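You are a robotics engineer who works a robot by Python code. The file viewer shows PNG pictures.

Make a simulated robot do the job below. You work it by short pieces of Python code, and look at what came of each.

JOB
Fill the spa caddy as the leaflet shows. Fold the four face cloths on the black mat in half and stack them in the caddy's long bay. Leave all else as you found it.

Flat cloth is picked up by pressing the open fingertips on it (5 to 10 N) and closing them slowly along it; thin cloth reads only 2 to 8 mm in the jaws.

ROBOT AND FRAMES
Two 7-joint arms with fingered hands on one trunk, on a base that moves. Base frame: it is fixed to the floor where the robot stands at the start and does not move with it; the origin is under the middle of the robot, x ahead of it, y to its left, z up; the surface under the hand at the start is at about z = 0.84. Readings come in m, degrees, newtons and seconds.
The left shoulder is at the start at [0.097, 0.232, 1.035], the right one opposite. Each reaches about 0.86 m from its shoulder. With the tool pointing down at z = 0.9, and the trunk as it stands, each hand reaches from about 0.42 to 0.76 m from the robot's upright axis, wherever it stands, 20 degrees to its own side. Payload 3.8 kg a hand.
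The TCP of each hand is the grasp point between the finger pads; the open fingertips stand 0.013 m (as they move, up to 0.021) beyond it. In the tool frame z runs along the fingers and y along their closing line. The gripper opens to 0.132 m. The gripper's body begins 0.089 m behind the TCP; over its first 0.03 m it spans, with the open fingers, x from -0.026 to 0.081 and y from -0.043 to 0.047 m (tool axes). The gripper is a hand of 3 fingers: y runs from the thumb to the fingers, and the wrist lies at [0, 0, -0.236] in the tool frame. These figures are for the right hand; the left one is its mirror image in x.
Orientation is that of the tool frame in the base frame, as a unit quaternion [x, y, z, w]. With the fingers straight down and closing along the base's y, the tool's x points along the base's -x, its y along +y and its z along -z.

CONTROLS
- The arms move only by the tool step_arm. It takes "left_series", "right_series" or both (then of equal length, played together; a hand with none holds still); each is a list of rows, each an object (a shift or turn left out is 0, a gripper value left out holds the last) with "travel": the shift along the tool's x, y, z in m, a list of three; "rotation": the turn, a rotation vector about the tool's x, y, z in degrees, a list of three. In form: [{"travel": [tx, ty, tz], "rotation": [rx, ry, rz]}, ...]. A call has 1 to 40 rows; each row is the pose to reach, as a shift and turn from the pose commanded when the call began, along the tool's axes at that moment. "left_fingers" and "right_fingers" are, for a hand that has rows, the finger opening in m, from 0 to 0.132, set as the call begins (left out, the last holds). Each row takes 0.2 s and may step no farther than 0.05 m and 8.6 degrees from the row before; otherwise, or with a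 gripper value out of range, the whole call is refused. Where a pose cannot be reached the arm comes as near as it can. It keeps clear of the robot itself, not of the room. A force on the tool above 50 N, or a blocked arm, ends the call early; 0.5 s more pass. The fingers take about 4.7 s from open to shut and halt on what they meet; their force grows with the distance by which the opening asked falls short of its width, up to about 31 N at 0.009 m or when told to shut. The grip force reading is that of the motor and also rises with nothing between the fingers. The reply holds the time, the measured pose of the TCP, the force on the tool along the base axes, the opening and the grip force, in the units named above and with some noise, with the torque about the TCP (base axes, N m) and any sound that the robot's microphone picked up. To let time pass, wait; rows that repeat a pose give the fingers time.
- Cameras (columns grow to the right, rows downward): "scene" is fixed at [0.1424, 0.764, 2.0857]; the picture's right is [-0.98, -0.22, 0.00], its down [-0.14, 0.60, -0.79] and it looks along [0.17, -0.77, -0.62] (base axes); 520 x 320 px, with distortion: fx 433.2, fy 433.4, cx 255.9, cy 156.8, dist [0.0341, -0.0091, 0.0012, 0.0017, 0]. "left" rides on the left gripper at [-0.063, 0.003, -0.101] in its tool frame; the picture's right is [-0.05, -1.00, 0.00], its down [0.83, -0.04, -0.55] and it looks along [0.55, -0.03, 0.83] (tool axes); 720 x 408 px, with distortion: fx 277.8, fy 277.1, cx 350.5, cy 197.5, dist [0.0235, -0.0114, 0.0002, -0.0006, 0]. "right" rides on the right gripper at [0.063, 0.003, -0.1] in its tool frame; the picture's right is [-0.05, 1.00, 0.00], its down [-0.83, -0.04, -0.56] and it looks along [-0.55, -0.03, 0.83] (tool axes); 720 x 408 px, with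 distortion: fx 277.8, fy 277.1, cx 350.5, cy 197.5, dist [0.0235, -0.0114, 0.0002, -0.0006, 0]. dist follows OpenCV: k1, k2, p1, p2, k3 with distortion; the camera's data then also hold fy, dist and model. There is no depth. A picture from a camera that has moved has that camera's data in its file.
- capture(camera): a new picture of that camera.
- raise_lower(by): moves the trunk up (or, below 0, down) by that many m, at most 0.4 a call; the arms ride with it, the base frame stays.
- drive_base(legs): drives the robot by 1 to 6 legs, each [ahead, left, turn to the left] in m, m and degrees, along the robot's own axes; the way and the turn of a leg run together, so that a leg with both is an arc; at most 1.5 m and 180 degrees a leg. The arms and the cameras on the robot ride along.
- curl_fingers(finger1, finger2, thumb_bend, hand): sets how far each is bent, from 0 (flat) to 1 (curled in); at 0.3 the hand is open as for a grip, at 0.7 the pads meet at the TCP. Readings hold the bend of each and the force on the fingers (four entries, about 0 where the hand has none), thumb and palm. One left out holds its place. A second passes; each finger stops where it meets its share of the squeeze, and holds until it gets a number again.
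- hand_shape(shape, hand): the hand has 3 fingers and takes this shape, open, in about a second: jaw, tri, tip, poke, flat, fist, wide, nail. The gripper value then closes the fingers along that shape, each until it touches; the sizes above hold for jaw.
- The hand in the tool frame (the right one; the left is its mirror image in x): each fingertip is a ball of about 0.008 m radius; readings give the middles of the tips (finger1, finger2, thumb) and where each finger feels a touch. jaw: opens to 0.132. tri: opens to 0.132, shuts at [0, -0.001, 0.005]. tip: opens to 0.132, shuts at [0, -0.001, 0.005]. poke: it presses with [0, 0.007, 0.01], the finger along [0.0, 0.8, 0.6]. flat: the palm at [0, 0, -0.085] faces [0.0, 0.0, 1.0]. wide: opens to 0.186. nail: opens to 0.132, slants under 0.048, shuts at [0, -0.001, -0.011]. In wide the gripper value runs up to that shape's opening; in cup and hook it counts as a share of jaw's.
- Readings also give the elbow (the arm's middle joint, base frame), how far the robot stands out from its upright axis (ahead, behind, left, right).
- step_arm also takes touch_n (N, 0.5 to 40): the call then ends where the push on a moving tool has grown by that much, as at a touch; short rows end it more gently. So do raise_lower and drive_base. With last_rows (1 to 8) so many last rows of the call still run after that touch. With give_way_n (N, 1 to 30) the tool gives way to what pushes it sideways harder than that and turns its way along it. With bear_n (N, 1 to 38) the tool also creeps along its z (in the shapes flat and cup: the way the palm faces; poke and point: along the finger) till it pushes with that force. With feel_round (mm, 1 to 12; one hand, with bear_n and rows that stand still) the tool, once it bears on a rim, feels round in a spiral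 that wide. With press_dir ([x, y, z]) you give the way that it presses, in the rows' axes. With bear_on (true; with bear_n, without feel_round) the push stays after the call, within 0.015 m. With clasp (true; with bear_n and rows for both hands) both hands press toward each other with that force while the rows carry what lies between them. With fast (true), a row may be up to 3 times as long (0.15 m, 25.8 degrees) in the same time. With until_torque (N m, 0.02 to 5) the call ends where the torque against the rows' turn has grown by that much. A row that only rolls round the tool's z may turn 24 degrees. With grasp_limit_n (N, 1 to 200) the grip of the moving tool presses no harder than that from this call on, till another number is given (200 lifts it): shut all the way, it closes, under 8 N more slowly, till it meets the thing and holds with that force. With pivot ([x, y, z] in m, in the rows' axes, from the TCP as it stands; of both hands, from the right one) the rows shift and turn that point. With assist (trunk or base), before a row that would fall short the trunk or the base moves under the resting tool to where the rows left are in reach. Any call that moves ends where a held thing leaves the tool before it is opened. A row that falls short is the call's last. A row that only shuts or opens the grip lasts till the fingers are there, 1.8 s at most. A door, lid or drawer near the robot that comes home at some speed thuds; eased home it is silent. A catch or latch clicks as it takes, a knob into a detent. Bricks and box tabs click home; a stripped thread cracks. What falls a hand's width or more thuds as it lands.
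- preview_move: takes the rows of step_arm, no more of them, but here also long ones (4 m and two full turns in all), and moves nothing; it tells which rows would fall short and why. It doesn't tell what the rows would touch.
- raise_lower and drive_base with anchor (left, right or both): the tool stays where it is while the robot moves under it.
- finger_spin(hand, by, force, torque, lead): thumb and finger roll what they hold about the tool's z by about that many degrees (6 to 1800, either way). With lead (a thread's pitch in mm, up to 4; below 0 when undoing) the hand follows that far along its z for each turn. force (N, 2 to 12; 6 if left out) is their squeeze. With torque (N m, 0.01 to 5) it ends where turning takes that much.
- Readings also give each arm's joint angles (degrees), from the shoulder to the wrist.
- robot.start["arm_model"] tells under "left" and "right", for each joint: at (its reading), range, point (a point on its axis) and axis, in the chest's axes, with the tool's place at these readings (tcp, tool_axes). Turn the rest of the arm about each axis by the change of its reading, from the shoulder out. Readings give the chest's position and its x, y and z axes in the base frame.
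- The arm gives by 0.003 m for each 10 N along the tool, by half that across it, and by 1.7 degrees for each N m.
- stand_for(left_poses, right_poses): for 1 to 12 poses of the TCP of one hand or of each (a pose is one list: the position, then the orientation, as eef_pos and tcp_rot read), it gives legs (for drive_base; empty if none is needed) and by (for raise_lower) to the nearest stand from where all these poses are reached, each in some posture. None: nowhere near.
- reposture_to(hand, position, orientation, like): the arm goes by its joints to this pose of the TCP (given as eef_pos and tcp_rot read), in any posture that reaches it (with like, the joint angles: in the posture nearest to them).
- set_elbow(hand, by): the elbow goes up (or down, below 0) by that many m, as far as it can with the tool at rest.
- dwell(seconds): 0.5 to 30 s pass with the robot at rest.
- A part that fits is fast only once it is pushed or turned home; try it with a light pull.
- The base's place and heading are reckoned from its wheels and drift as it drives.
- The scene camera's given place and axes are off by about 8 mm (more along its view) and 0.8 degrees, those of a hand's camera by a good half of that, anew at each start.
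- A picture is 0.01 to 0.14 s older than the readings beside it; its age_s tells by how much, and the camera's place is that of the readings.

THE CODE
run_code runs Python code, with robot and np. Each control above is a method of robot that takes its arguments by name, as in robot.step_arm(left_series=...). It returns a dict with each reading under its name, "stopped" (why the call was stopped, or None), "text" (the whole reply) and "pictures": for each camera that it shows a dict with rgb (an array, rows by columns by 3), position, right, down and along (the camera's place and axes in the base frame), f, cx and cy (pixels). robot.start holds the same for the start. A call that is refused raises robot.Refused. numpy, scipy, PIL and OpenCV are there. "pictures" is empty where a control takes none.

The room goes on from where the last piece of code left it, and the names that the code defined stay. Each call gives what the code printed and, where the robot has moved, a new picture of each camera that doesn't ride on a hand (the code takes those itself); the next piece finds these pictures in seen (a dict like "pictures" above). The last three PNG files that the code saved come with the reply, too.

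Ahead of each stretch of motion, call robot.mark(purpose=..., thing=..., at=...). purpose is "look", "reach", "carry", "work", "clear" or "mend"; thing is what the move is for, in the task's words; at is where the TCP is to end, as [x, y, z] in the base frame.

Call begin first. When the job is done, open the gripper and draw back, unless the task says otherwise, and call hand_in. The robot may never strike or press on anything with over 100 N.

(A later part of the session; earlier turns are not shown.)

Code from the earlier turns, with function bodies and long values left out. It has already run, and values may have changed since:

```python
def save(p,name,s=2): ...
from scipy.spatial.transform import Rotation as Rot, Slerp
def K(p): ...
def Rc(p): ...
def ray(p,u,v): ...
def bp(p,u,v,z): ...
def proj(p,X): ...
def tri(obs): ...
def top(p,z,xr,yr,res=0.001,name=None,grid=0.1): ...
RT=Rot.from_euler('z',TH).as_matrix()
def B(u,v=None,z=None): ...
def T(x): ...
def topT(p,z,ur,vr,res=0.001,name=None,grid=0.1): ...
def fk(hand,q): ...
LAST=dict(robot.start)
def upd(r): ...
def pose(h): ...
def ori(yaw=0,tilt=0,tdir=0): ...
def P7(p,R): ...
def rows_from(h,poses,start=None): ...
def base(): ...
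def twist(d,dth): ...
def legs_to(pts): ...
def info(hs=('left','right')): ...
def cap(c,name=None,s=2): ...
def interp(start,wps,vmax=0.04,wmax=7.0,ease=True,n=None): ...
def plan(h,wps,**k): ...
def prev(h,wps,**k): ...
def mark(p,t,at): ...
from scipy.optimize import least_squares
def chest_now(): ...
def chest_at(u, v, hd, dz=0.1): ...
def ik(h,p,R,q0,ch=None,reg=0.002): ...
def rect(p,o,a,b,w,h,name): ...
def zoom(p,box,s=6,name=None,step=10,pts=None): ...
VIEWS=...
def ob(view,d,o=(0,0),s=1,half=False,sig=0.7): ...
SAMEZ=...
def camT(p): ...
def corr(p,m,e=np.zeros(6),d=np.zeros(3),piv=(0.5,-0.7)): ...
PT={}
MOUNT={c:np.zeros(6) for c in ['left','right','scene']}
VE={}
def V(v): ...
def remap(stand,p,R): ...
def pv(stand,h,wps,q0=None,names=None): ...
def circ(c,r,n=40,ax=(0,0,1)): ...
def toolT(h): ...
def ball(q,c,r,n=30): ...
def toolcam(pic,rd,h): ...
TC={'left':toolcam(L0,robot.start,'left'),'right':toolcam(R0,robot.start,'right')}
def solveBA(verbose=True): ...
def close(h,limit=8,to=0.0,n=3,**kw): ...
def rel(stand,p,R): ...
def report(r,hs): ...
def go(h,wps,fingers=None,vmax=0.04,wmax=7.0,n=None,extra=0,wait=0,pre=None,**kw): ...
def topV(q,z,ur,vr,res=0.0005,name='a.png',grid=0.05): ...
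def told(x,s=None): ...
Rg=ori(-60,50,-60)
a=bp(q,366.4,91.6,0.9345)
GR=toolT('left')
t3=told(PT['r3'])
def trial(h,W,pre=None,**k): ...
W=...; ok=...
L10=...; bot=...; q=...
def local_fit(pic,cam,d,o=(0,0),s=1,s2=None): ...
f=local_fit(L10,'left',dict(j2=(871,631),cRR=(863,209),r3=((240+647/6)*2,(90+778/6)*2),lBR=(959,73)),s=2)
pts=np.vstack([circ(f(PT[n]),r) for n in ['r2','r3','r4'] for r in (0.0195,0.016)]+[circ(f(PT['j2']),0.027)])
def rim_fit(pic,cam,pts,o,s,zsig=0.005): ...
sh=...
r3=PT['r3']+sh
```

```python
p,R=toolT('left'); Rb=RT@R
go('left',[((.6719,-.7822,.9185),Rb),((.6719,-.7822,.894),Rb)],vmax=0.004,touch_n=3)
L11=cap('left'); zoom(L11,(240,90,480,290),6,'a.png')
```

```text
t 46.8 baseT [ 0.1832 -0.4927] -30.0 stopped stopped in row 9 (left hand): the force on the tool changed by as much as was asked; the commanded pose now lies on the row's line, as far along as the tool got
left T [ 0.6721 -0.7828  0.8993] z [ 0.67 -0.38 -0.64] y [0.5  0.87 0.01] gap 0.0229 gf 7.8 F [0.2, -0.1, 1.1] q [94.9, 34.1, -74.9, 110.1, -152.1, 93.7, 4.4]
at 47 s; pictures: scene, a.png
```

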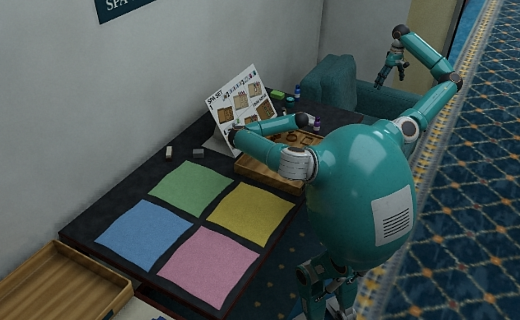

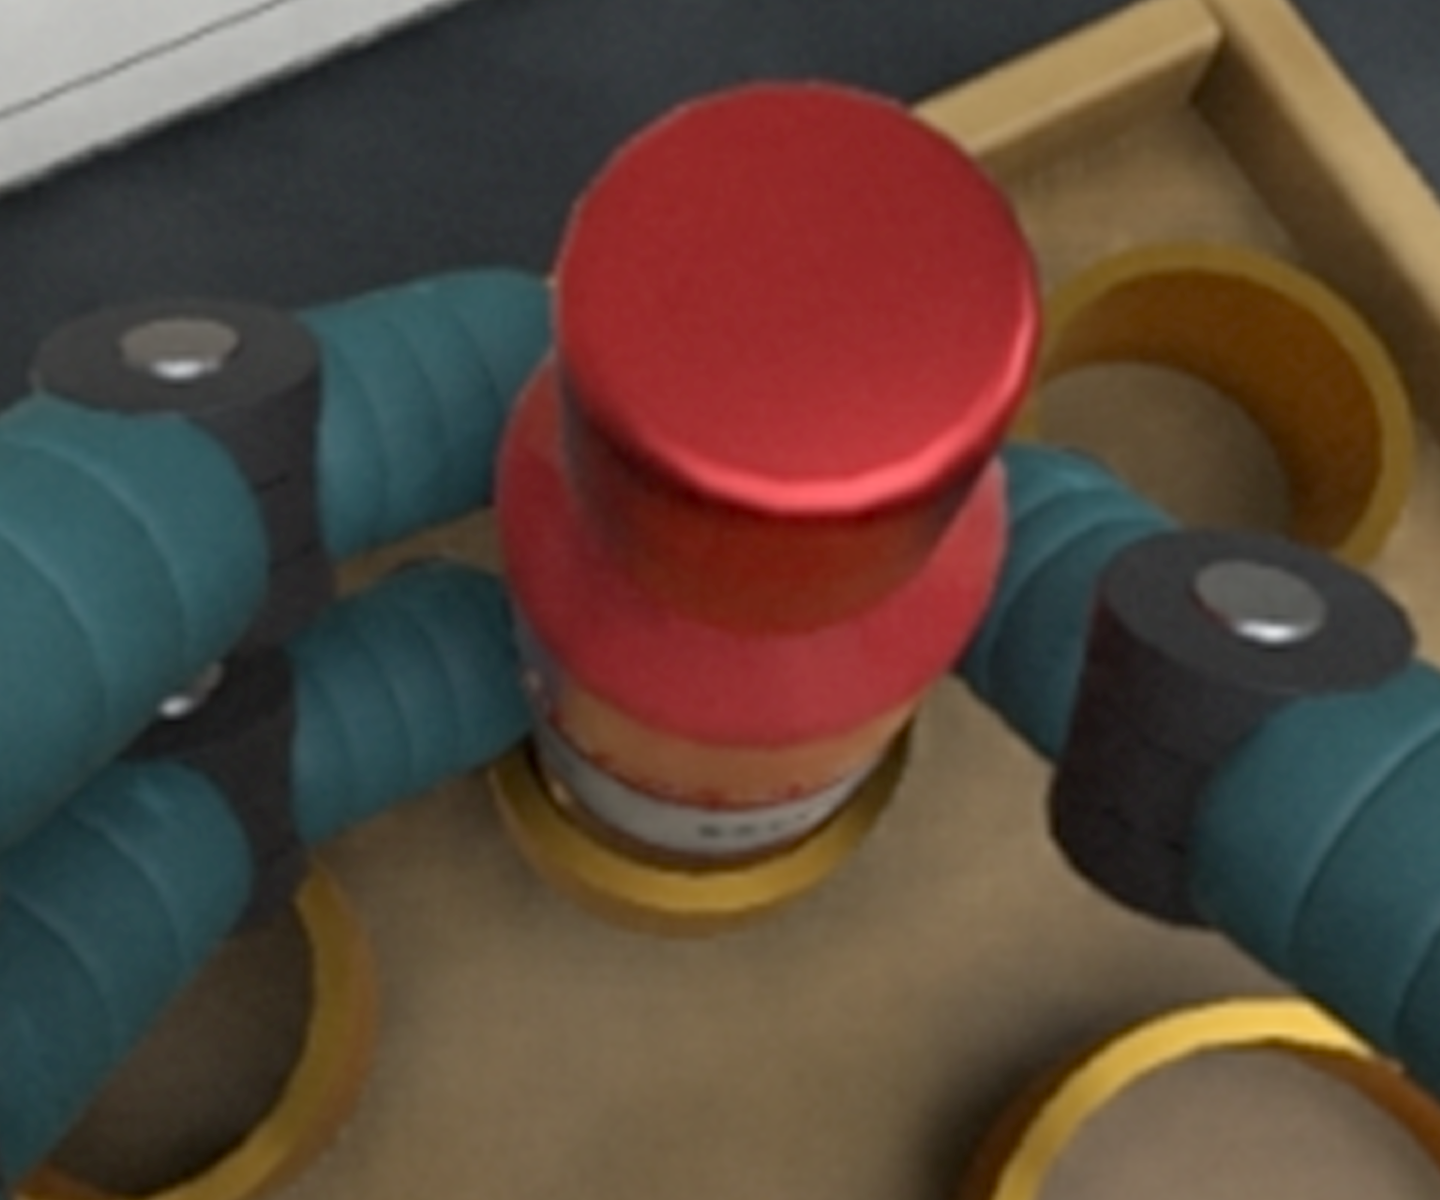

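```python
def pk(p,z,R,up=0.07): 
    p=np.array(p[:2]); return [((*p,z+up),R),((*p,z),R),((*p,z+up),R)]
def seqR(tp=25):
    s=[]
    s+=pk(PT['purple'],.927,ori(-90))+pk(PT['r4'],.936,ori(-90))
    s+=pk(PT['blue'],.927,ori(-90))+pk(PT['r2'],.936,ori(-90),0.10)
    s+=[((.75,-1.0,1.0),ori(-140))]+pk(PT['teal'],.884,ori(-180),0.09)+pk(PT['j1'],.893,ori(-180),0.08)
    s2=[((.6,-.8,1.0),ori(-90)),((.75,-1.1,1.0),ori(-180))]+pk(PT['pink'],.884,ori(-180,tp,0))+[((.75,-1.1,1.0),ori(-180,tp,0))]+pk(PT['j2'],.893,ori(-180,tp,0),0.08)
    s2+=pk((.6,-1.0),.865,ori(-188))+pk((.487,-.715),.872,ori(-180))+pk((.85,-1.135),.868,ori(-180))+pk((.487,-.715),.88,ori(-180))
    return s,s2
def pv2(stand,h,wps):
    rows=rows_from(h,[remap(stand,p,R) for p,R in wps])
    try: t=robot.preview_move(**{h+'_series':rows})['text'].split('\n')[0]
    except robot.Refused as e: t='REFUSED '+str(e)
    return t[:210]
s1,s2=seqR()
for st_ in [(0.19,-0.95,30),(0.19,-0.85,30),(0.19,-0.75,30),(0.19,-0.8,20),(0.19,-0.7,20),(0.19,-0.85,40),(0.125,-0.727,0),(0.15,-0.8,10)]:
    print(st_,'\n  A',pv2(st_,'right',s1),'\n  B',pv2(st_,'right',s2))
```

```text
(0.19, -0.95, 30) 
  A right hand would fall short: row 4, 5, 6, 10, 11, 12, 13, 14, 15, 16, 17, 18, 19 (row 4: joint 2 at its end (1 is at the shoulder); short by 0.071 m and 0.0 degrees; the last pose is in reach with the trunk mov 
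  B REFUSED row 19 goes too far
(0.19, -0.85, 30) 
  A right hand would fall short: row 1, 2, 3, 10, 11, 12, 14, 15, 16, 17, 18, 19 (row 1: joint 4 at its end (1 is at the shoulder); short by 0.014 m and 5.0 degrees; another posture of the arm reaches the last pose 
  B REFUSED row 20 goes too far
(0.19, -0.75, 30) 
  A right hand would fall short: row 1, 2, 3, 14, 15, 16, 17 (row 1: joint 4 at its end (1 is at the shoulder); short by 0.04 m and 18.0 degrees; another posture of the arm reaches the last pose; with assist the ro 
  B REFUSED row 21 goes too far
(0.19, -0.8, 20) 
  A right hand would fall short: row 2, 3, 10, 11, 12, 13, 14, 15, 16, 17, 18, 19 (row 2: joint 4 at its end (1 is at the shoulder); short by 0.043 m and 0.0 degrees; the last pose is in reach with the trunk moved  
  B REFUSED row 20 goes too far
(0.19, -0.7, 20) 
  A right hand would fall short: row 1, 2, 3, 14, 15, 16, 17 (row 1: joint 4 at its end (1 is at the shoulder); short by 0.008 m and 3.0 degrees; another posture of the arm reaches the last pose; with assist the ro 
  B REFUSED row 21 goes too far
(0.19, -0.85, 40) 
  A right hand would fall short: row 1, 2, 3, 4, 13, 14, 15, 16, 17 (row 1: joint 4 at its end (1 is at the shoulder); short by 0.054 m and 23.0 degrees; another posture of the arm reaches the last pose; with assis 
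  B REFUSED row 21 goes too far
(0.125, -0.727, 0) 
  A right hand would fall short: row 4, 5, 6, 7, 8, 9, 10, 11, 12, 13, 14, 15, 16, 17, 18, 19 (row 4: joint 2 at its end (1 is at the shoulder); short by 0.116 m and 0.0 degrees; another posture of the arm reaches  
  B REFUSED row 19 goes too far
(0.15, -0.8, 10) 
  A right hand would fall short: row 4, 5, 6, 7, 10, 11, 12, 13, 14, 15, 16, 17, 18, 19 (row 4: joint 2 at its end (1 is at the shoulder); short by 0.085 m and 0.0 degrees; the last pose is in reach with the trunk  
  B REFUSED row 19 goes too far
at 47 s; pictures: scene
```

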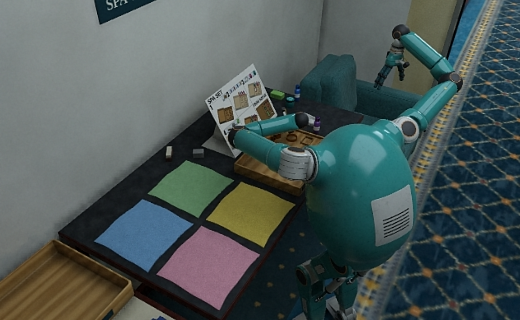

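```python
def mirror_pv(stand,wps):
    # right-hand poses at a stand, previewed on the left arm by mirroring in the robot's mid plane
    bp_,h=base(); Rh=Rot.from_euler('z',h,degrees=True).as_matrix(); o=np.array([bp_[0],bp_[1],0]); M=Rh@np.diag([1,-1,1])@Rh.T
    ps=[]
    for p,R in wps:
        P_,R_=remap(stand,p,R); ps.append((M@(P_-o)+o, M@R_@np.diag([-1,1,1])))
    try: t=robot.preview_move(left_series=rows_from('left',ps))['text'].split('\n')[0]
    except robot.Refused as e: t='REFUSED '+str(e)
    return t[:170]
N=ori(180)
A=pk(PT['purple'],.927,N)[:2]+pk(PT['r4'],.936,N)[:2]+pk(PT['blue'],.927,N)[:2]+pk(PT['r2'],.936,N,0.1)[:2]+pk((.6,-1.0),.865,N)[:2]+pk((.487,-.715),.872,N)[:2]
Bq=pk(PT['teal'],.884,N,0.09)[:2]+pk(PT['j1'],.893,N,0.08)[:2]+[((.75,-1.1,1.0),N)]+pk(PT['pink'],.884,ori(180,25,0),0.06)[:2]+pk(PT['j2'],.893,ori(180,25,0),0.06)[:2]+pk((.85,-1.135),.868,N)[:2]+pk((.487,-.715),.88,N)[:2]
for st_ in [(0.19,-0.95,30),(0.19,-0.85,30),(0.19,-0.75,30),(0.19,-0.85,20),(0.19,-0.75,20),(0.17,-0.85,35),(0.125,-0.727,0),(0.15,-0.8,10)]:
    print(st_,'\n  A',mirror_pv(st_,A),'\n  B',mirror_pv(st_,Bq))
qt=corr(TC['left'],MOUNT['left'])
def onx(uv,x):
    d=ray(qt,*uv); o=qt['position']; return o+d*(x-o[0])/d[0]
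for nm,uv,x in [('f dist .05',(228,148),-.0205),('f mid .05',(143.5,202.5),-.022),('th dist .05',(481,193),-.0085),('th mid .05',(586,257),-.0105),('f dist open',(146,150),-.0205),('f mid open',(110,209),-.022),('th dist open',(567,197),-.0085),('th mid open',(596,260),-.0105),('f dist .012',(277,148),-.0205),('f mid .012',(194,195),-.022),('th dist .012',(430,188),-.0085),('th mid .012',(529,240),-.0105)]:
    print(nm,onx(uv,x))
q5=V('L5'); print('divider',[bp(q5,a_/2,b_/2,0.8905) for a_,b_ in [(584,85),(612,85),(620,700),(636,700)]])
```

```text
(0.19, -0.95, 30) 
  A every row is in reach 
  B every row is in reach
(0.19, -0.85, 30) 
  A left hand would fall short: row 1, 2, 3, 9, 10, 11, 12 (row 1: joint 4, 6 at its end (1 is at the shoulder); short by 0.136 m and 19.0 degrees; another posture of the arm 
  B every row is in reach
(0.19, -0.75, 30) 
  A left hand would fall short: row 1, 2, 3, 11, 12 (row 1: joint 4, 6 at its end (1 is at the shoulder); short by 0.27 m and 31.0 degrees; the last pose is in reach with the 
  B left hand would fall short: row 8, 9, 10, 12, 13 (row 8: joint 4 at its end (1 is at the shoulder); short by 0.125 m and 0.0 degrees; the last pose is in reach with the t
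(0.19, -0.85, 20) 
  A left hand would fall short: row 1, 2 (row 1: joint 4, 6 at its end (1 is at the shoulder); short by 0.005 m and 1.0 degrees; another posture of the arm reaches the last p 
  B every row is in reach
(0.19, -0.75, 20) 
  A left hand would fall short: row 1, 2, 3, 11, 12 (row 1: joint 4, 6 at its end (1 is at the shoulder); short by 0.176 m and 22.0 degrees; another posture of the arm reache 
  B left hand would fall short: row 6, 7, 8, 9, 10 (row 6: the arm is stretched; short by 0.015 m and 1.0 degrees; another posture of the arm reaches the last pose; with assi
(0.17, -0.85, 35) 
  A left hand would fall short: row 1, 2, 3, 9, 10, 11, 12 (row 1: joint 4, 6 at its end (1 is at the shoulder); short by 0.168 m and 23.0 degrees; another posture of the arm 
  B left hand would fall short: row 8, 9, 10 (row 8: joint 3, 4 at its end (1 is at the shoulder); short by 0.035 m and 0.0 degrees; another posture of the arm reaches the la
(0.125, -0.727, 0) 
  A every row is in reach 
  B left hand would fall short: row 6, 7, 8, 10, 11, 12 (row 6: the arm is stretched; short by 0.224 m and 18.0 degrees; another posture of the arm reaches the last pose; wit
(0.15, -0.8, 10) 
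  A every row is in reach 
  B left hand would fall short: row 6, 7, 8 (row 6: the arm is stretched; short by 0.106 m and 8.0 degrees; another posture of the arm reaches the last pose; with assist the 
f dist .05 [-0.0205  0.0462 -0.0137]
f mid .05 [-0.022   0.0516 -0.0485]
th dist .05 [-0.0085 -0.0421 -0.0149]
th mid .05 [-0.0105 -0.0555 -0.0479]
f dist open [-0.0205  0.0694 -0.0185]
f mid open [-0.022   0.0567 -0.0514]
th dist open [-0.0085 -0.0736 -0.0149]
th mid open [-0.0105 -0.0574 -0.0489]
f dist .012 [-0.0205  0.0306 -0.0116]
f mid .012 [-0.022   0.0425 -0.0447]
th dist .012 [-0.0085 -0.0241 -0.013 ]
th mid .012 [-0.0105 -0.0438 -0.0422]
divider [array([ 0.7107, -0.6379,  0.8905]), array([ 0.7112, -0.6455,  0.8905]), array([ 0.4052, -0.6412,  0.8905]), array([ 0.4057, -0.6502,  0.8905])]
at 47 s; pictures: scene
```

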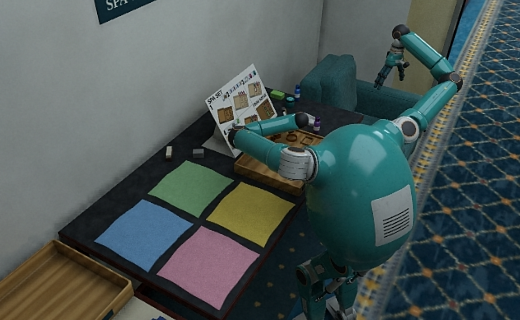

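```python
p,R=toolT('left')
mark('clear','red bottle',(.79,-.45,1.06))
go('left',[((.70,-.66,1.04),ori(-48,48,-48)),((.79,-.45,1.06),ori(-45,45,-45))],pre=[(p-0.045*R[:,2]+[0,0,.012],RT@R),(p-0.05*R[:,2]+[0,0,.05],RT@R)],fingers=0.048,wait=3,vmax=0.035)
SR=(0.19,-0.96,27)
mark('reach','blue bottle',(.737,-1.23,1.118))
lg=legs_to([SR]); print(lg)
r=upd(robot.drive_base(legs=lg)); report(r,['left','right'])
R2=cap('right'); zoom(R2,(0,0,720,408),2,'right.png')
L12=cap('left'); zoom(L12,(0,0,720,408),2,'left.png')
```

```text
t 52.5 baseT [ 0.1832 -0.4927] -30.0 stopped None
left T [ 0.7882 -0.4491  1.0595] z [ 0.5 -0.5 -0.7] y [ 0.7   0.71 -0.  ] gap 0.0473 gf 0.0 F [-0.4, 0.0, -0.1] q [86.5, 117.1, -57.2, 129.4, -90.7, 44.3, -57.1]
[[0.019845336131561576, -0.48679063581213805, 57.0]]
t 61.4 baseT [ 0.1953 -0.9482] 26.5 stopped stopped in leg 1: the robot was blocked (the scanner: something stands in the base's way); the commanded pose is now the measured one
left T [ 0.4872 -0.4219  1.0596] z [ 0.7   0.14 -0.7 ] y [-0.2   0.98 -0.  ] gap 0.0473 gf 0.1 F [-0.2, -0.2, -0.1] q [86.6, 117.0, -57.1, 129.4, -90.7, 44.5, -57.0]
right T [ 0.7377 -1.2228  1.1185] z [ 0.01  0.   -1.  ] y [-0.45  0.89 -0.  ] gap 0.1319 gf 0.1 F [-0.4, 0.1, 0.2] q [-27.3, 107.7, 75.5, 92.7, 109.0, -113.7, -72.8]
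at 61 s; pictures: scene, right.png, left.png
```

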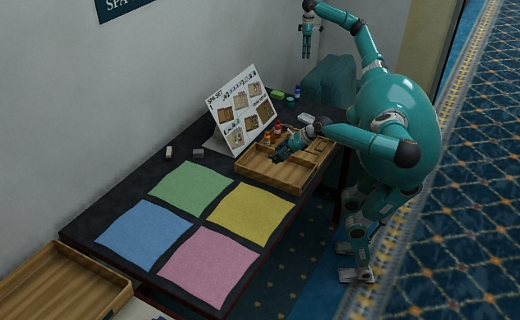

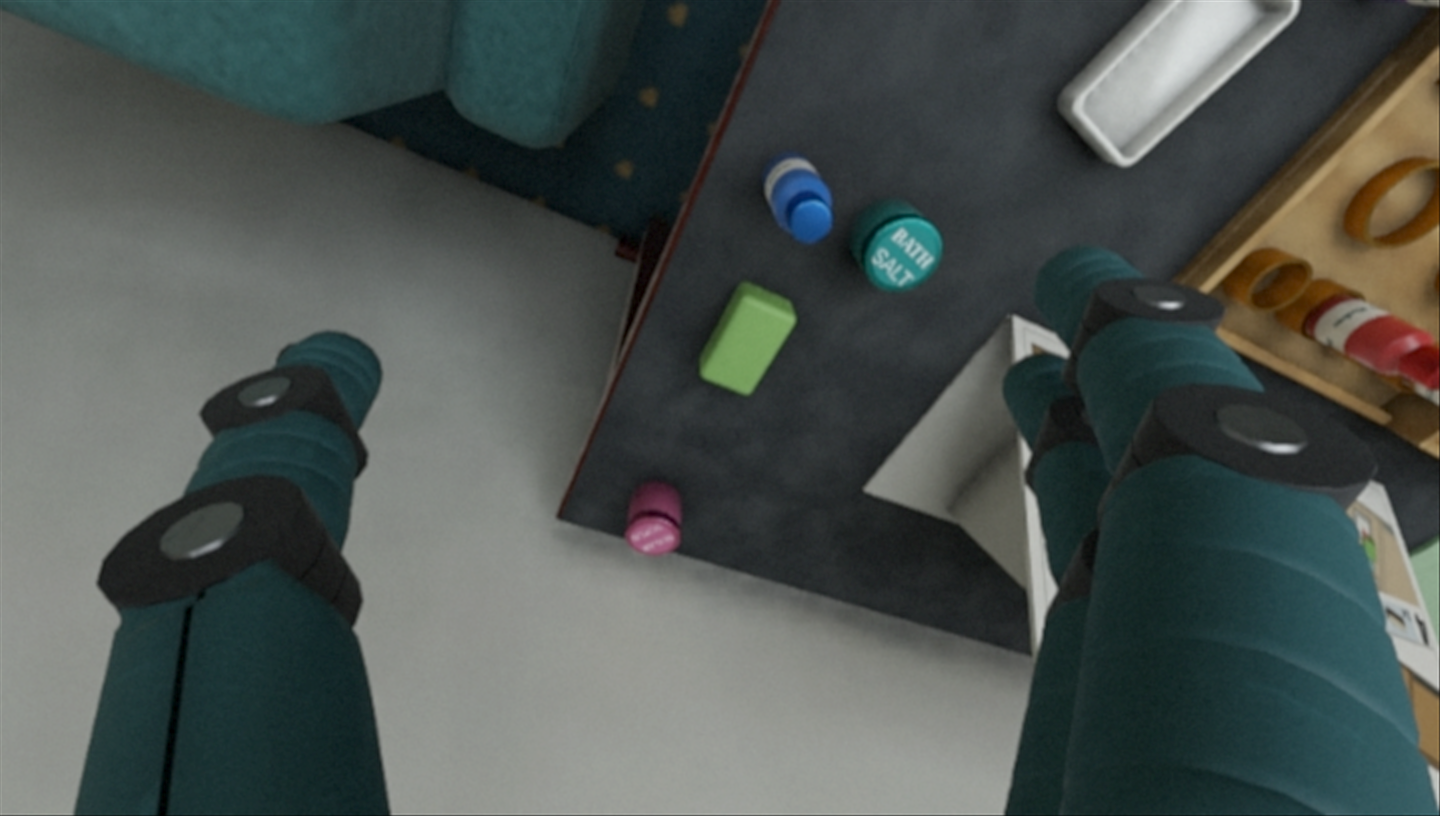

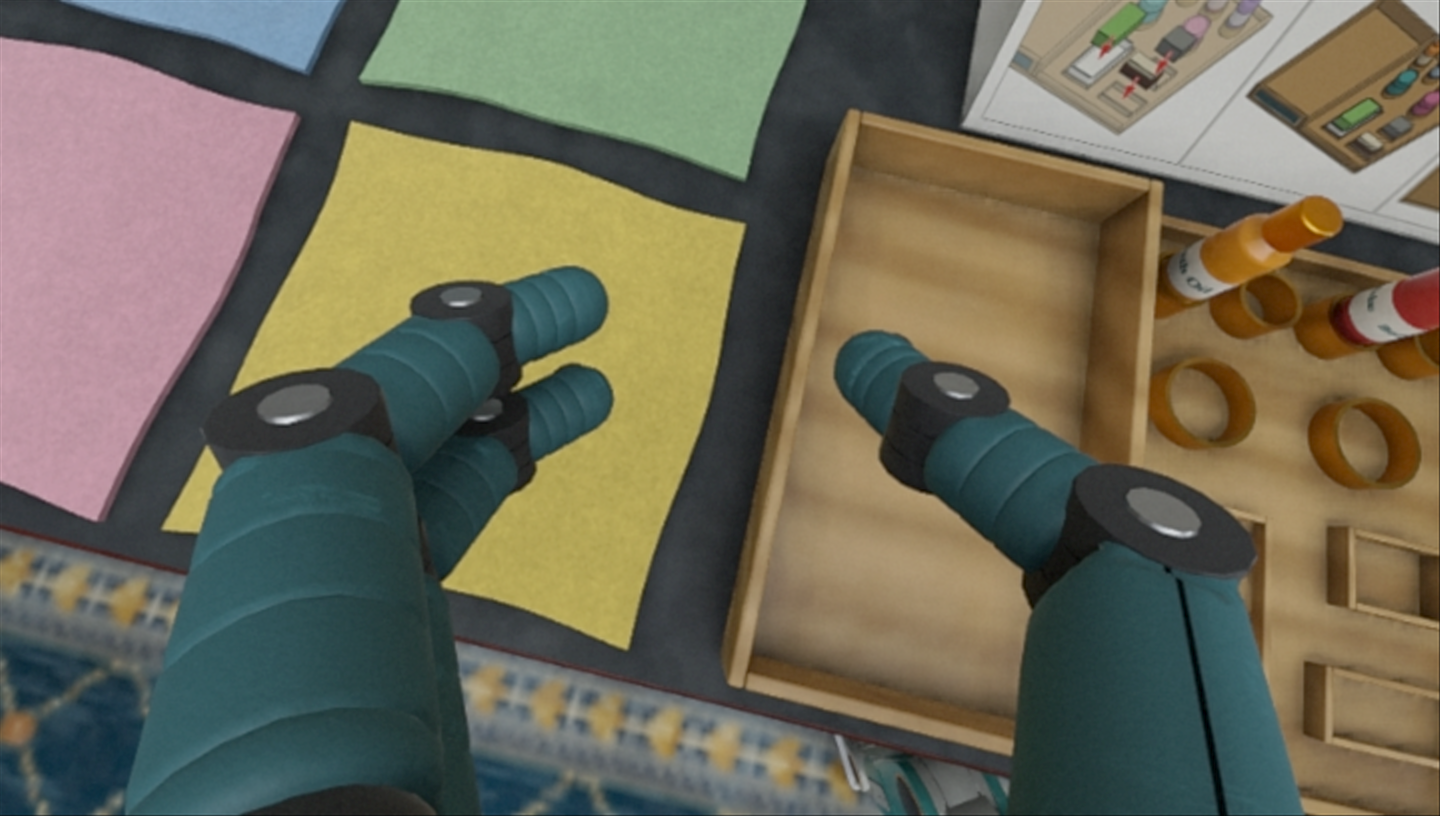

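```python
VIEWS['R2']=(R2,'right',3); VIEWS['L12']=(L12,'left',3)
ob('R2',dict(blue=(811,221),teal=(903,253),pink=(653,535),tRR=(556,517),plateRR=(862,490),lBR=(1009,314),r4=(1280,286),j2=(1404,205)),s=2,sig=0.8)
ob('L12',dict(yFR=(745,224),yFL=(351,121),yNL=(161,530),yNR=(628,650),gNR=(746,180),gNL=(359,78),kFR=(296,113),cRL=(849,110),cFL=(728,687),divR=(1158,181),j1=(1210,402),j2=(1370,442),r2=(1272,302),pFL=(1349,528),pNL=(1349,612),bFL=(1327,664),bNL=(1328,741),dfFR=(1265,517)),s=2,sig=0.8)
solveBA(); STAND=3
for n in ['blue','teal','pink','purple','r2','r4','j1','j2']: print(n,PT[n],told(PT[n]))
Rb=ori(-90)
for q0 in ([120,60,-70,100,100,-95,30],[120,60,-70,100,-80,95,-150]):
    q=np.array(q0,float)
    for p,R in [((.747,-1.16,1.0),Rb),((.747,-1.16,.927),Rb),((.70,-.95,1.04),Rb),((.669,-.732,1.04),Rb),((.669,-.732,.936),Rb),((.522,-.92,1.0),Rb),((.522,-.92,.927),Rb),((.67,-.84,1.0),Rb),((.6,-1.0,.95),ori(-8)),((.487,-.715,.95),ori(0)),((.487,-.715,.872),ori(0)),((.75,-1.08,.884),ori(0)),((.6,-.71,.97),ori(0)),((.8,-1.13,.98),ori(0,15,0)),((1.048,-1.13,.884),ori(0,28,0)),((.6,-.805,.96),ori(0,28,0))]:
        q,e,a_,el=ik('right',B(p),R,q); print(p,q.round(0),'%.3f %.1f'%(e,a_),el.round(2))
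    print()
```

```text
cost 126.45710919914691
[('S', 'gNL', array([-1.3, -0.3])), ('S', 'tFR', array([-0.4, -1.2])), ('R1', 'j2', array([-1.8,  2. ])), ('R1', 'teal', array([ 0.1, -1.3])), ('L1', 'pNL', array([ 1.5, -0.2])), ('L1', 'dfFR', array([-1.5, -0.3])), ('L3', 'divR', array([ 1.9, -0.4])), ('L5', 'dNR', array([ 0.1, -1.4])), ('L5', 'bNL', array([-0.1, -1.5])), ('L7', 'dfFR', array([ 3.4, -0.6])), ('L12', 'j2', array([2.8, 0.2])), ('L12', 'pNL', array([ 0.2, -2.4])), ('L12', 'bFL', array([-1.6,  0.4])), ('L12', 'bNL', array([-0.6,  1.7])), ('L12', 'dfFR', array([2.9, 0. ])), ('left', [[1.1, -1.0], [0.2, 0.7], [0.6, 0.9], [-0.7, -3.4], [-1.5, -0.5], [-0.0, 2.7]]), ('right', [[-0.0, -3.6], [0.8, 0.6], [-0.5, 0.3]])]
left [-6.547   2.6014  1.1505] [ 0.4963  0.1701 -0.1532]
right [0.1812 1.5197 6.385 ] [-0.1496  0.3997 -0.272 ]
scene [ 1.1971 -1.1039 -6.6258] [-0.3611  0.1706 -0.8741]
S [ 0.1 -0.1 -0.2] [-0.02  0.01 -0.04]
R0 [-0.3  0.3  2.9] [ 0.08 -0.03  0.05]
L0 [-0.4  0.9  1.4] [-0.05 -0.04  0.04]
R1 [0.2 1.9 3. ] [-0.15 -0.03 -0.04]
L1 [-0.8  0.7  0.3] [-0.01 -0.1   0.08]
L2 [ 1.8 -2.  -3.9] [0.1  0.28 0.01]
L3 [ 0.3 -0.8 -0.5] [-0.   -0.54 -0.08]
L5 [-0.6  1.5  1.4] [ 0.14  0.01 -0.29]
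L7 [-0.   0.2  0.6] [-0.08  0.08 -0.02]
R2 [-0.8  1.  -0.3] [-0.01  0.1  -0.02]
L12 [-0.8  0.8  0.6] [-0.02  0.16  0.14]
{0: array([ 0.0001, -0.0022,  0.0068]), 2: array([-0.0015, -0.0009, -0.0015]), 3: array([ 0.0065,  0.0027, -0.0004]), 1: array([0., 0., 0.])}
blue [ 0.7469 -1.159   0.9347] [ 0.7406 -1.1616  0.9347]
teal [ 0.7508 -1.0829  0.888 ] [ 0.7445 -1.0855  0.888 ]
pink [ 1.0469 -1.1288  0.888 ] [ 1.0406 -1.1313  0.888 ]
purple [ 0.5219 -0.9202  0.9349] [ 0.5156 -0.9228  0.9349]
r2 [ 0.6686 -0.7306  0.8707] [ 0.6622 -0.7332  0.8707]
r4 [ 0.6703 -0.8382  0.8712] [ 0.6638 -0.8409  0.8712]
j1 [ 0.5993 -0.7041  0.8635] [ 0.5928 -0.7068  0.8635]
j2 [ 0.6007 -0.804   0.8633] [ 0.5943 -0.8067  0.8633]
(0.747, -1.16, 1.0) [102. 110. -74. 111. 108. -90.  52.] 0.000 0.0 [ 0.54 -1.38  1.22]
(0.747, -1.16, 0.927) [ 89. 109. -73. 114. 103. -79.  53.] 0.000 0.0 [ 0.55 -1.38  1.22]
(0.7, -0.95, 1.04) [127.  80. -87. 110. 113. -91.  83.] 0.000 0.0 [ 0.64 -1.24  1.26]
(0.669, -0.732, 1.04) [131.  42. -88.  79. 115. -89.  90.] 0.000 0.0 [ 0.64 -1.03  1.27]
(0.669, -0.732, 0.936) [121.  40. -89.  84. 106. -81.  94.] 0.000 0.0 [ 0.66 -1.03  1.21]
(0.522, -0.92, 1.0) [128.  70. -80. 138. 114. -82. 121.] 0.000 0.0 [ 0.65 -1.19  1.27]
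(0.522, -0.92, 0.927) [120.  66. -86. 141. 100. -76. 126.] 0.000 0.0 [ 0.67 -1.17  1.23]
(0.67, -0.84, 1.0) [126.  61. -88. 103. 110. -85.  94.] 0.000 0.0 [ 0.66 -1.14  1.25]
(0.6, -1.0, 0.95) [114.  90. -82. 139. 104. -81.  18.] 0.000 0.0 [ 0.62 -1.3   1.22]
(0.487, -0.715, 0.95) [126.  30. -84. 103. 106. -80.  35.] 0.000 0.0 [ 0.63 -0.97  1.23]
(0.487, -0.715, 0.872) [119.  27. -89. 104.  96. -75.  37.] 0.000 0.0 [ 0.64 -0.96  1.18]
(0.75, -1.08, 0.884) [ 97.  95. -84. 113.  98. -75. -24.] 0.000 0.0 [ 0.6  -1.33  1.19]
(0.6, -0.71, 0.97) [126.  36. -86.  89. 108. -83.  14.] 0.000 0.0 [ 0.65 -1.    1.23]
(0.8, -1.13, 0.98) [104. 107. -79. 115.  93. -78. -30.] 0.000 0.0 [ 0.56 -1.37  1.22]
(1.048, -1.13, 0.884) [ 89.  74. -73.  56.  82. -58. -56.] 0.000 0.0 [ 0.66 -1.25  1.13]
(0.6, -0.805, 0.96) [133.  43. -95. 124.  85. -86.  44.] 0.000 0.0 [ 0.64 -1.04  1.28]

(0.747, -1.16, 1.0) [ 100.  110.  -72.  111.  -72.   90. -128.] 0.000 0.0 [ 0.54 -1.38  1.22]
(0.747, -1.16, 0.927) [  87.  109.  -71.  114.  -77.   79. -127.] 0.000 0.0 [ 0.55 -1.38  1.22]
(0.7, -0.95, 1.04) [128.  80. -88. 110. -67.  90. -97.] 0.000 0.0 [ 0.64 -1.24  1.26]
(0.669, -0.732, 1.04) [134.  42. -92.  79. -63.  87. -91.] 0.000 0.0 [ 0.64 -1.03  1.28]
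(0.669, -0.732, 0.936) [123.  40. -93.  84. -72.  79. -87.] 0.000 0.0 [ 0.66 -1.03  1.22]
(0.522, -0.92, 1.0) [128.  70. -79. 138. -66.  82. -59.] 0.000 0.0 [ 0.65 -1.19  1.27]
(0.522, -0.92, 0.927) [119.  66. -85. 141. -80.  77. -54.] 0.000 0.0 [ 0.67 -1.17  1.23]
(0.67, -0.84, 1.0) [127.  61. -90. 103. -69.  84. -86.] 0.000 0.0 [ 0.66 -1.14  1.26]
(0.6, -1.0, 0.95) [ 101.   88.  -67.  139.  -77.   86. -161.] 0.000 0.0 [ 0.63 -1.3   1.2 ]
(0.487, -0.715, 0.95) [ 124.   30.  -81.  103.  -76.   82. -145.] 0.000 0.0 [ 0.64 -0.97  1.22]
(0.487, -0.715, 0.872) [ 118.   27.  -88.  104.  -84.   76. -143.] 0.000 0.0 [ 0.64 -0.96  1.18]
(0.75, -1.08, 0.884) [ 147.   84. -146.  127.  -99.   54. -171.] 0.028 16.2 [ 0.61 -1.28  1.28]
(0.6, -0.71, 0.97) [ 123.   36.  -82.   89.  -75.   86. -165.] 0.000 0.0 [ 0.65 -1.    1.22]
(0.8, -1.13, 0.98) [ 160.   95. -146.  128. -107.   71. -171.] 0.038 19.5 [ 0.57 -1.33  1.28]
(1.048, -1.13, 0.884) [ 125.   73. -146.   79. -122.   22. -171.] 0.021 17.1 [ 0.66 -1.22  1.23]
(0.6, -0.805, 0.96) [ 137.   43.  -99.  124.  -93.   83. -136.] 0.000 0.0 [ 0.63 -1.04  1.29]
at 61 s; pictures: none, as the robot has not moved
```

```python
tb=told(PT['blue']); tgt=np.array([tb[0],tb[1],1.0])
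qn,e,a_,el=ik('right',B(tgt),ori(-90),np.array([102,105,-74,111,108,-90,52.])); print(qn,e)
qa=np.array(LAST['right_joint angles']); c,C=chest_now(); lo=9
for s in np.linspace(0,1,9):
    p,Rm,pts,_=fk('right',qa+(qn-qa)*s); print(T(C@p+c),T(C@Rm[:,2]).round(2),T(C@pts[3]+c).round(2)); lo=min(lo,(C@p+c)[2])
if lo>0.99:
    mark('reach','blue bottle',(tb[0],tb[1],.927))
    r=upd(robot.reposture_to(hand='right',position=[float(x) for x in B(tgt)],orientation=P7(tgt,ori(-90))[3:],like=[float(x) for x in qn])); report(r,['right']); print(r['text'][:100])
    R3=cap('right'); zoom(R3,(0,0,720,408),2,'right.png')
```

```text
[ 96.1871 110.8616 -67.9788 112.266  108.4976 -90.2231  52.6008] 1.117475224959451e-06
[ 0.7379 -1.2224  1.1186] [ 0.01  0.   -1.  ] [ 0.52 -1.39  1.22]
[ 0.7434 -1.2115  1.1011] [ 0.02 -0.01 -1.  ] [ 0.53 -1.39  1.22]
[ 0.7481 -1.2018  1.0848] [ 0.02 -0.02 -1.  ] [ 0.53 -1.38  1.22]
[ 0.7517 -1.1934  1.0696] [ 0.03 -0.03 -1.  ] [ 0.54 -1.38  1.22]
[ 0.7538 -1.1862  1.0553] [ 0.03 -0.04 -1.  ] [ 0.54 -1.38  1.22]
[ 0.7542 -1.1801  1.0415] [ 0.03 -0.04 -1.  ] [ 0.54 -1.38  1.22]
[ 0.7523 -1.1744  1.0279] [ 0.02 -0.03 -1.  ] [ 0.54 -1.38  1.23]
[ 0.7479 -1.1685  1.0141] [ 0.01 -0.02 -1.  ] [ 0.54 -1.38  1.23]
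[ 0.7406 -1.1615  1.    ] [-0. -0. -1.] [ 0.54 -1.38  1.23]
t 65.9 baseT [ 0.1953 -0.9482] 26.5 stopped None
right T [ 0.7408 -1.1613  1.0005] z [ 0. -0. -1.] y [1.   0.01 0.  ] gap 0.1319 gf 0.1 F [-0.4, 0.1, 0.1] q [65.9, 110.9, -37.0, 111.2, 109.9, -90.3, 52.4]
time: 65.9
left_eef_pos: [0.3464, -0.5435, 1.0596]
left_tcp_rot: [0.038, 0.922, -0.017, 0.384]
left_
at 66 s; pictures: scene, right.png
```

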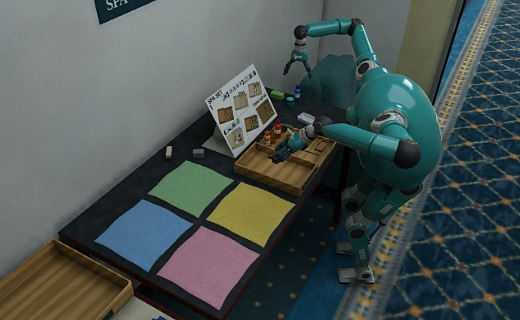

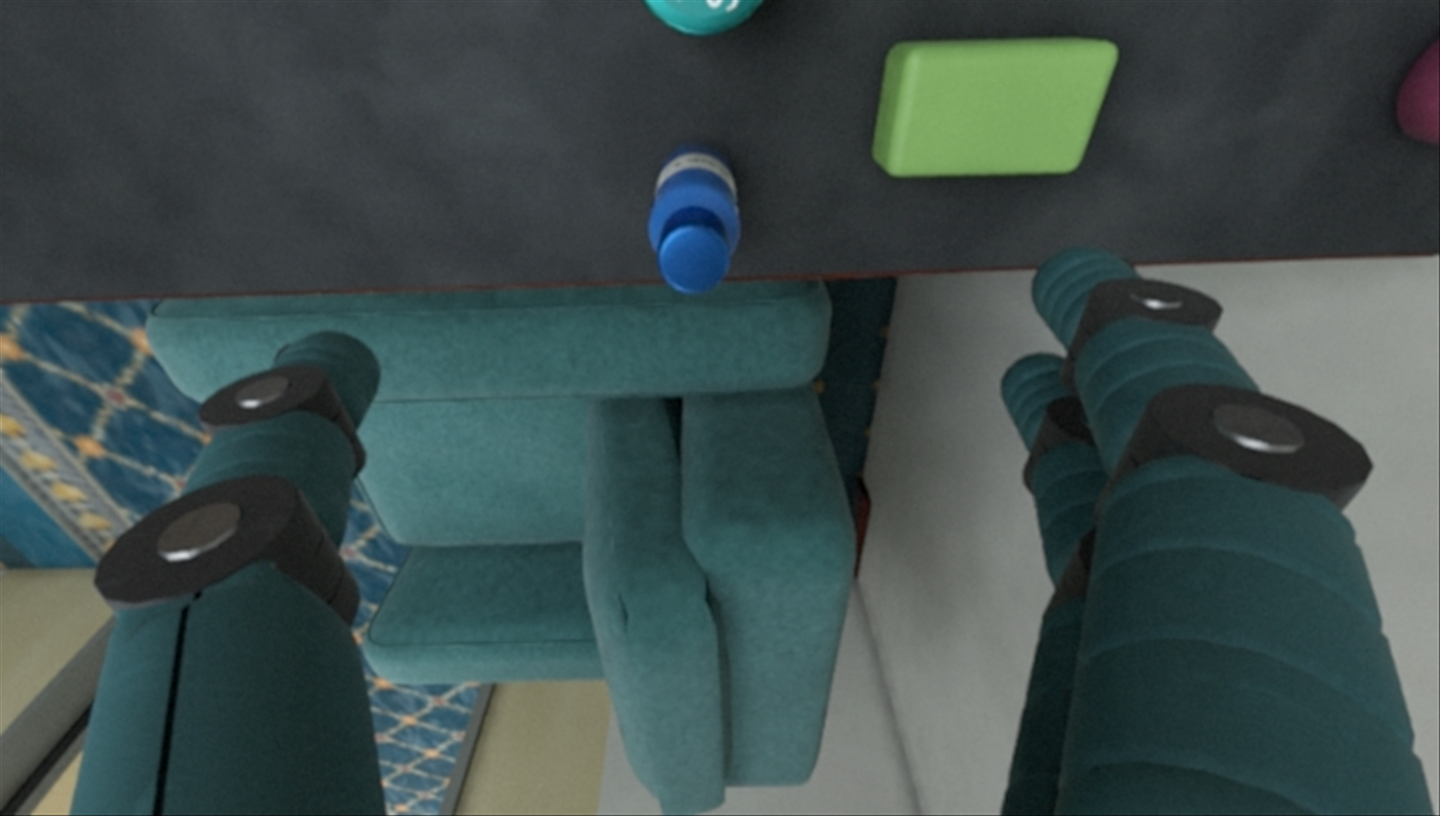

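```python
VIEWS['R3']=(R3,'right',3); ob('R3',dict(blue=(694,259),soapA=(1116,40),soapB=(1077,174),soapC=(890,178),soapD=(905,41)),s=2,sig=0.7)
ob('R2',dict(soapA=(750,395),soapB=(701,375),soapC=(748,292),soapD=(797,314)),s=2,sig=1.0)
SAMEZ.append(['soapA','soapB','soapC','soapD'])
solveBA(False); print(MOUNT['right'][:3]*1000,np.degrees(MOUNT['right'][3:]),VE['R3'],[PT['soap'+k] for k in 'ABCD'])
def loc(v,n):  # point as this view's arm reckons it
    p,c,s=VIEWS[v]; q=V(v); q0=corr(p,MOUNT[c]); return q0['position']+Rc(q0).T@(Rc(q)@(PT[n]-q['position']))
q=corr(R3,MOUNT['right']); c_=loc('R3','blue'); b=bp(q,347,129.5,c_[2]); print(c_,b)
pts=np.vstack([circ([b[0],b[1],z],r) for z,r in [(c_[2],0.0105),(c_[2]-0.03,0.015),(c_[2]-.09,0.015)]])
zoom(R3,(290,50,410,170),7,'a.png',pts=proj(q,pts))
g=np.array([b[0]-0.0025,b[1],c_[2]-0.0075]); Rb=ori(-90)
print(trial('right',[(g,Rb),((g[0],g[1],1.02),Rb),((.70,-.95,1.045),Rb),((.662,-.733,1.045),Rb),((.662,-.733,.936),Rb)]))
```

```text
[0.3599 1.2842 6.4239] [-0.1986  0.3415 -0.3222] [-0.0002 -0.002   0.0021  0.0005 -0.0008 -0.0009] [array([ 0.8915, -1.1125,  0.8695]), array([ 0.8928, -1.1555,  0.8696]), array([ 0.8215, -1.1539,  0.8695]), array([ 0.8201, -1.1101,  0.8693])]
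[ 0.7408 -1.1624  0.9381] [ 0.7406 -1.1624  0.9381]
every row is in reach
at 66 s; pictures: scene, a.png
```

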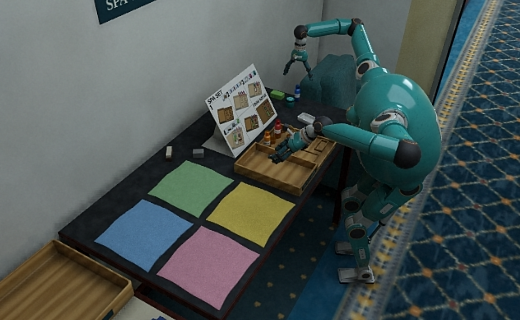

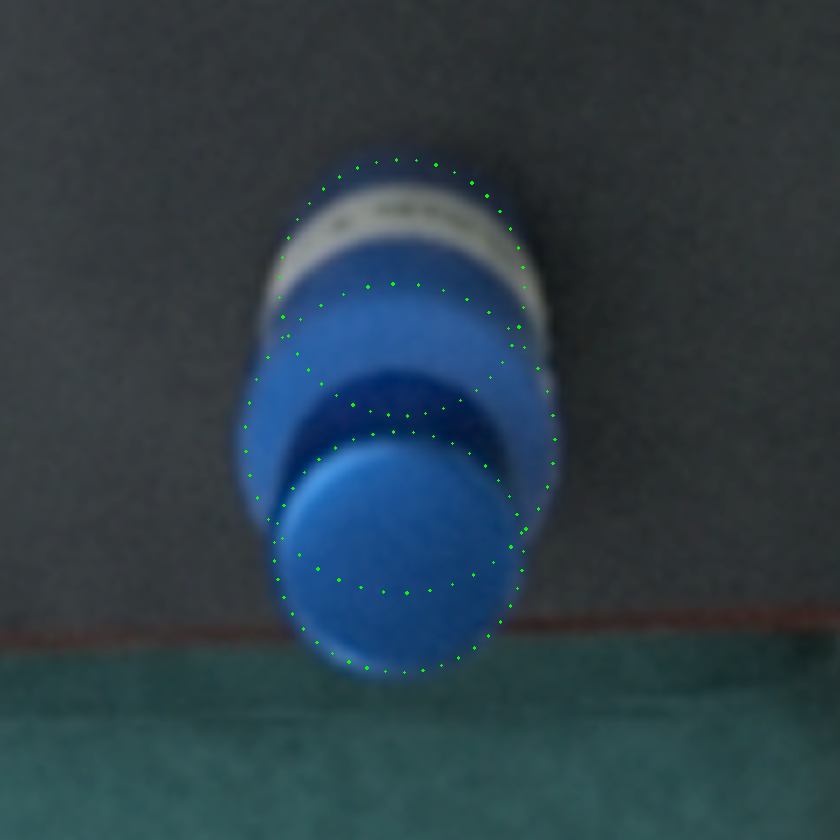

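```python
g=np.array([b[0]-0.003,b[1],c_[2]-0.0065])
go('right',[(g,Rb)],fingers=0.034,n=15)
R4a=cap('right')
q=corr(R4a,MOUNT['right']); p,R=toolT('right')
pts=np.vstack([circ([b[0],b[1],z],r) for z,r in [(c_[2],0.0105),(c_[2]-.09,0.015)]]+[ball(q,p+R@t,0.008) for t in np.array(LAST['right_fingertips'])])
zoom(R4a,(250,70,450,250),6,'a.png',pts=proj(q,pts))
```

```text
t 69.3 baseT [ 0.1953 -0.9482] 26.5 stopped None
right T [ 0.7372 -1.1623  0.9316] z [ 0. -0. -1.] y [ 1. -0.  0.] gap 0.0334 gf 0.0 F [-0.3, 0.3, -0.1] q [59.2, 110.6, -42.0, 115.0, 105.4, -78.7, 53.8]
at 69 s; pictures: scene, a.png
```

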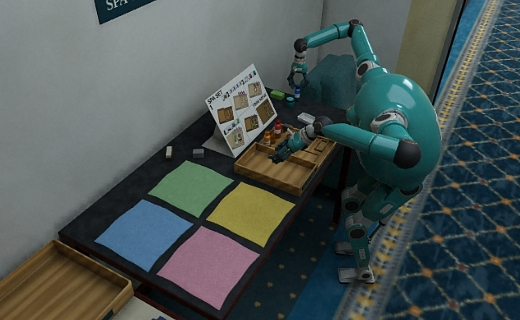

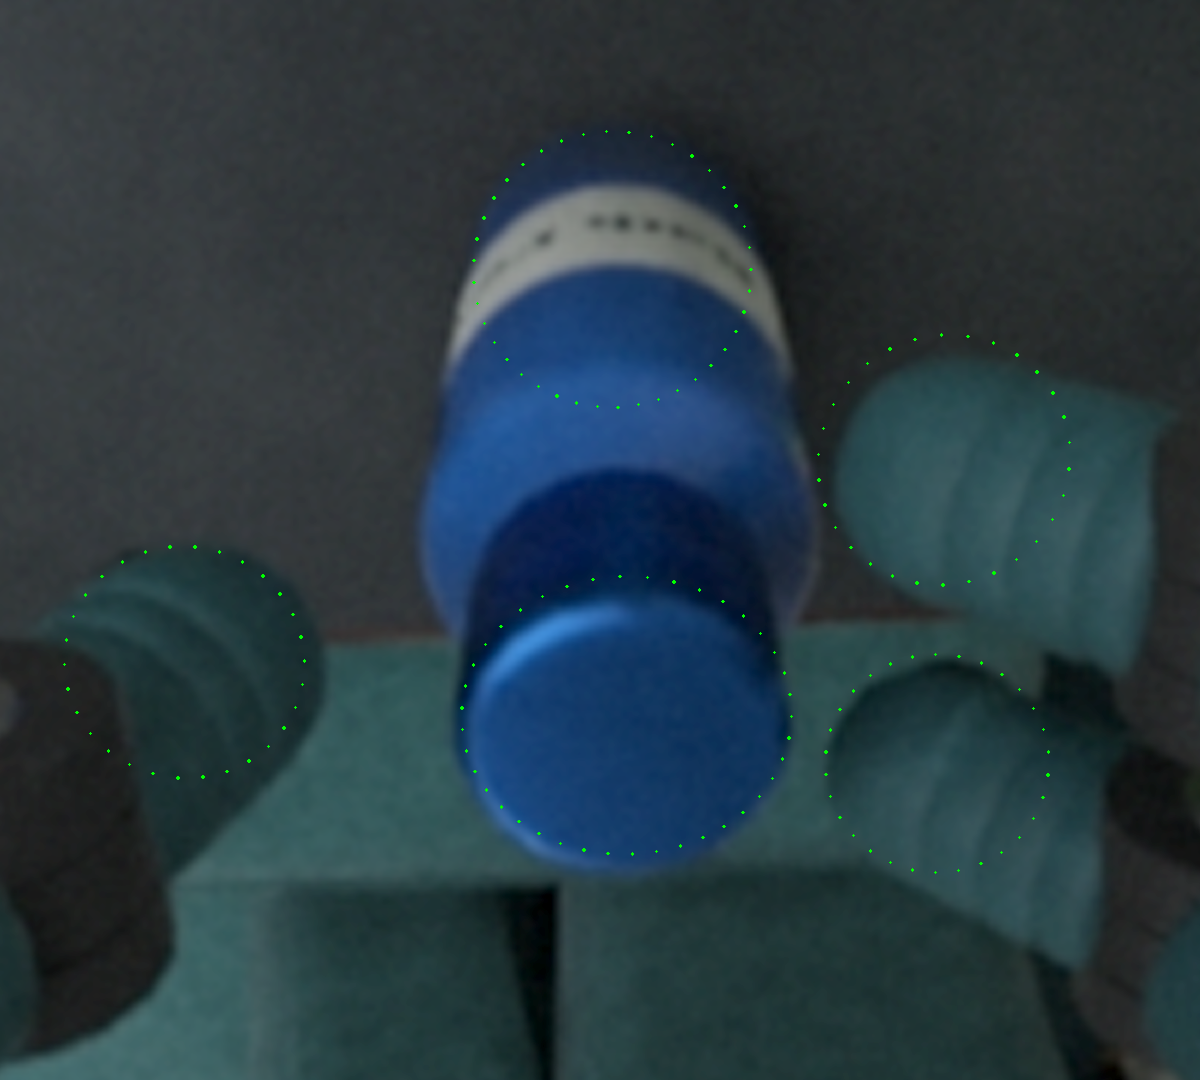

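```python
close('right',8,n=1); print(LAST.get('right_touch')); GR=toolT('right')
R4=cap('right')
t2=told(PT['r2'])
mark('carry','blue bottle',(t2[0],t2[1],.94))
hx=(t2[0]-0.003,t2[1])
go('right',[((.735,-1.15,1.0),Rb),((.68,-.93,1.048),Rb),((hx[0],hx[1]-0.01,1.052),Rb),((*hx,1.025),Rb),((*hx,.966),Rb)],vmax=0.032)
R5=cap('right'); zoom(R5,(0,0,720,408),2,'right.png')
q=corr(R5,MOUNT['right']); p,R=toolT('right')
off=GR[1].T@(np.array([b[0],b[1],c_[2]-0.09])-GR[0]); bot=p+R@off; print(bot)
pts=np.vstack([circ(told(PT[n]),r) for n in ['r2'] for r in (0.0195,)]+[circ(bot,0.015)])
zoom(R5,(250,30,450,210),6,'a.png',pts=proj(q,pts))
zoom(R4,(250,30,450,210),6,'b.png')
```

```text
t 70.9 baseT [ 0.1953 -0.9482] 26.5 stopped None
right T [ 0.7372 -1.1623  0.9316] z [ 0. -0. -1.] y [ 1. -0.  0.] gap 0.0124 gf 8.1 F [-0.4, 0.2, 0.0] q [59.3, 110.6, -42.0, 115.1, 105.3, -78.7, 53.8]
   tips [[0.0125, 0.0155, 0.0046], [-0.0118, 0.0155, 0.0054], [-0.0002, -0.0137, 0.0038]] [4.2, 3.6, 0.0, 0.0, 7.4, 0.0]
[[0.0071, 0.0103, 0.0052], [-0.0069, 0.0106, 0.0048], [0.0009, -0.0078, 0.0045]]
t 75.4 baseT [ 0.1953 -0.9482] 26.5 stopped None
right T [ 0.6602 -0.7333  0.9674] z [-0.01  0.01 -1.  ] y [ 1.   -0.   -0.01] gap 0.0124 gf 8.1 F [-0.3, 0.4, -0.2] q [113.7, 39.9, -72.4, 85.2, 97.8, -93.5, 97.3]
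[ 0.6629 -0.7327  0.8838]
at 75 s; pictures: scene, right.png, a.png, b.png
```

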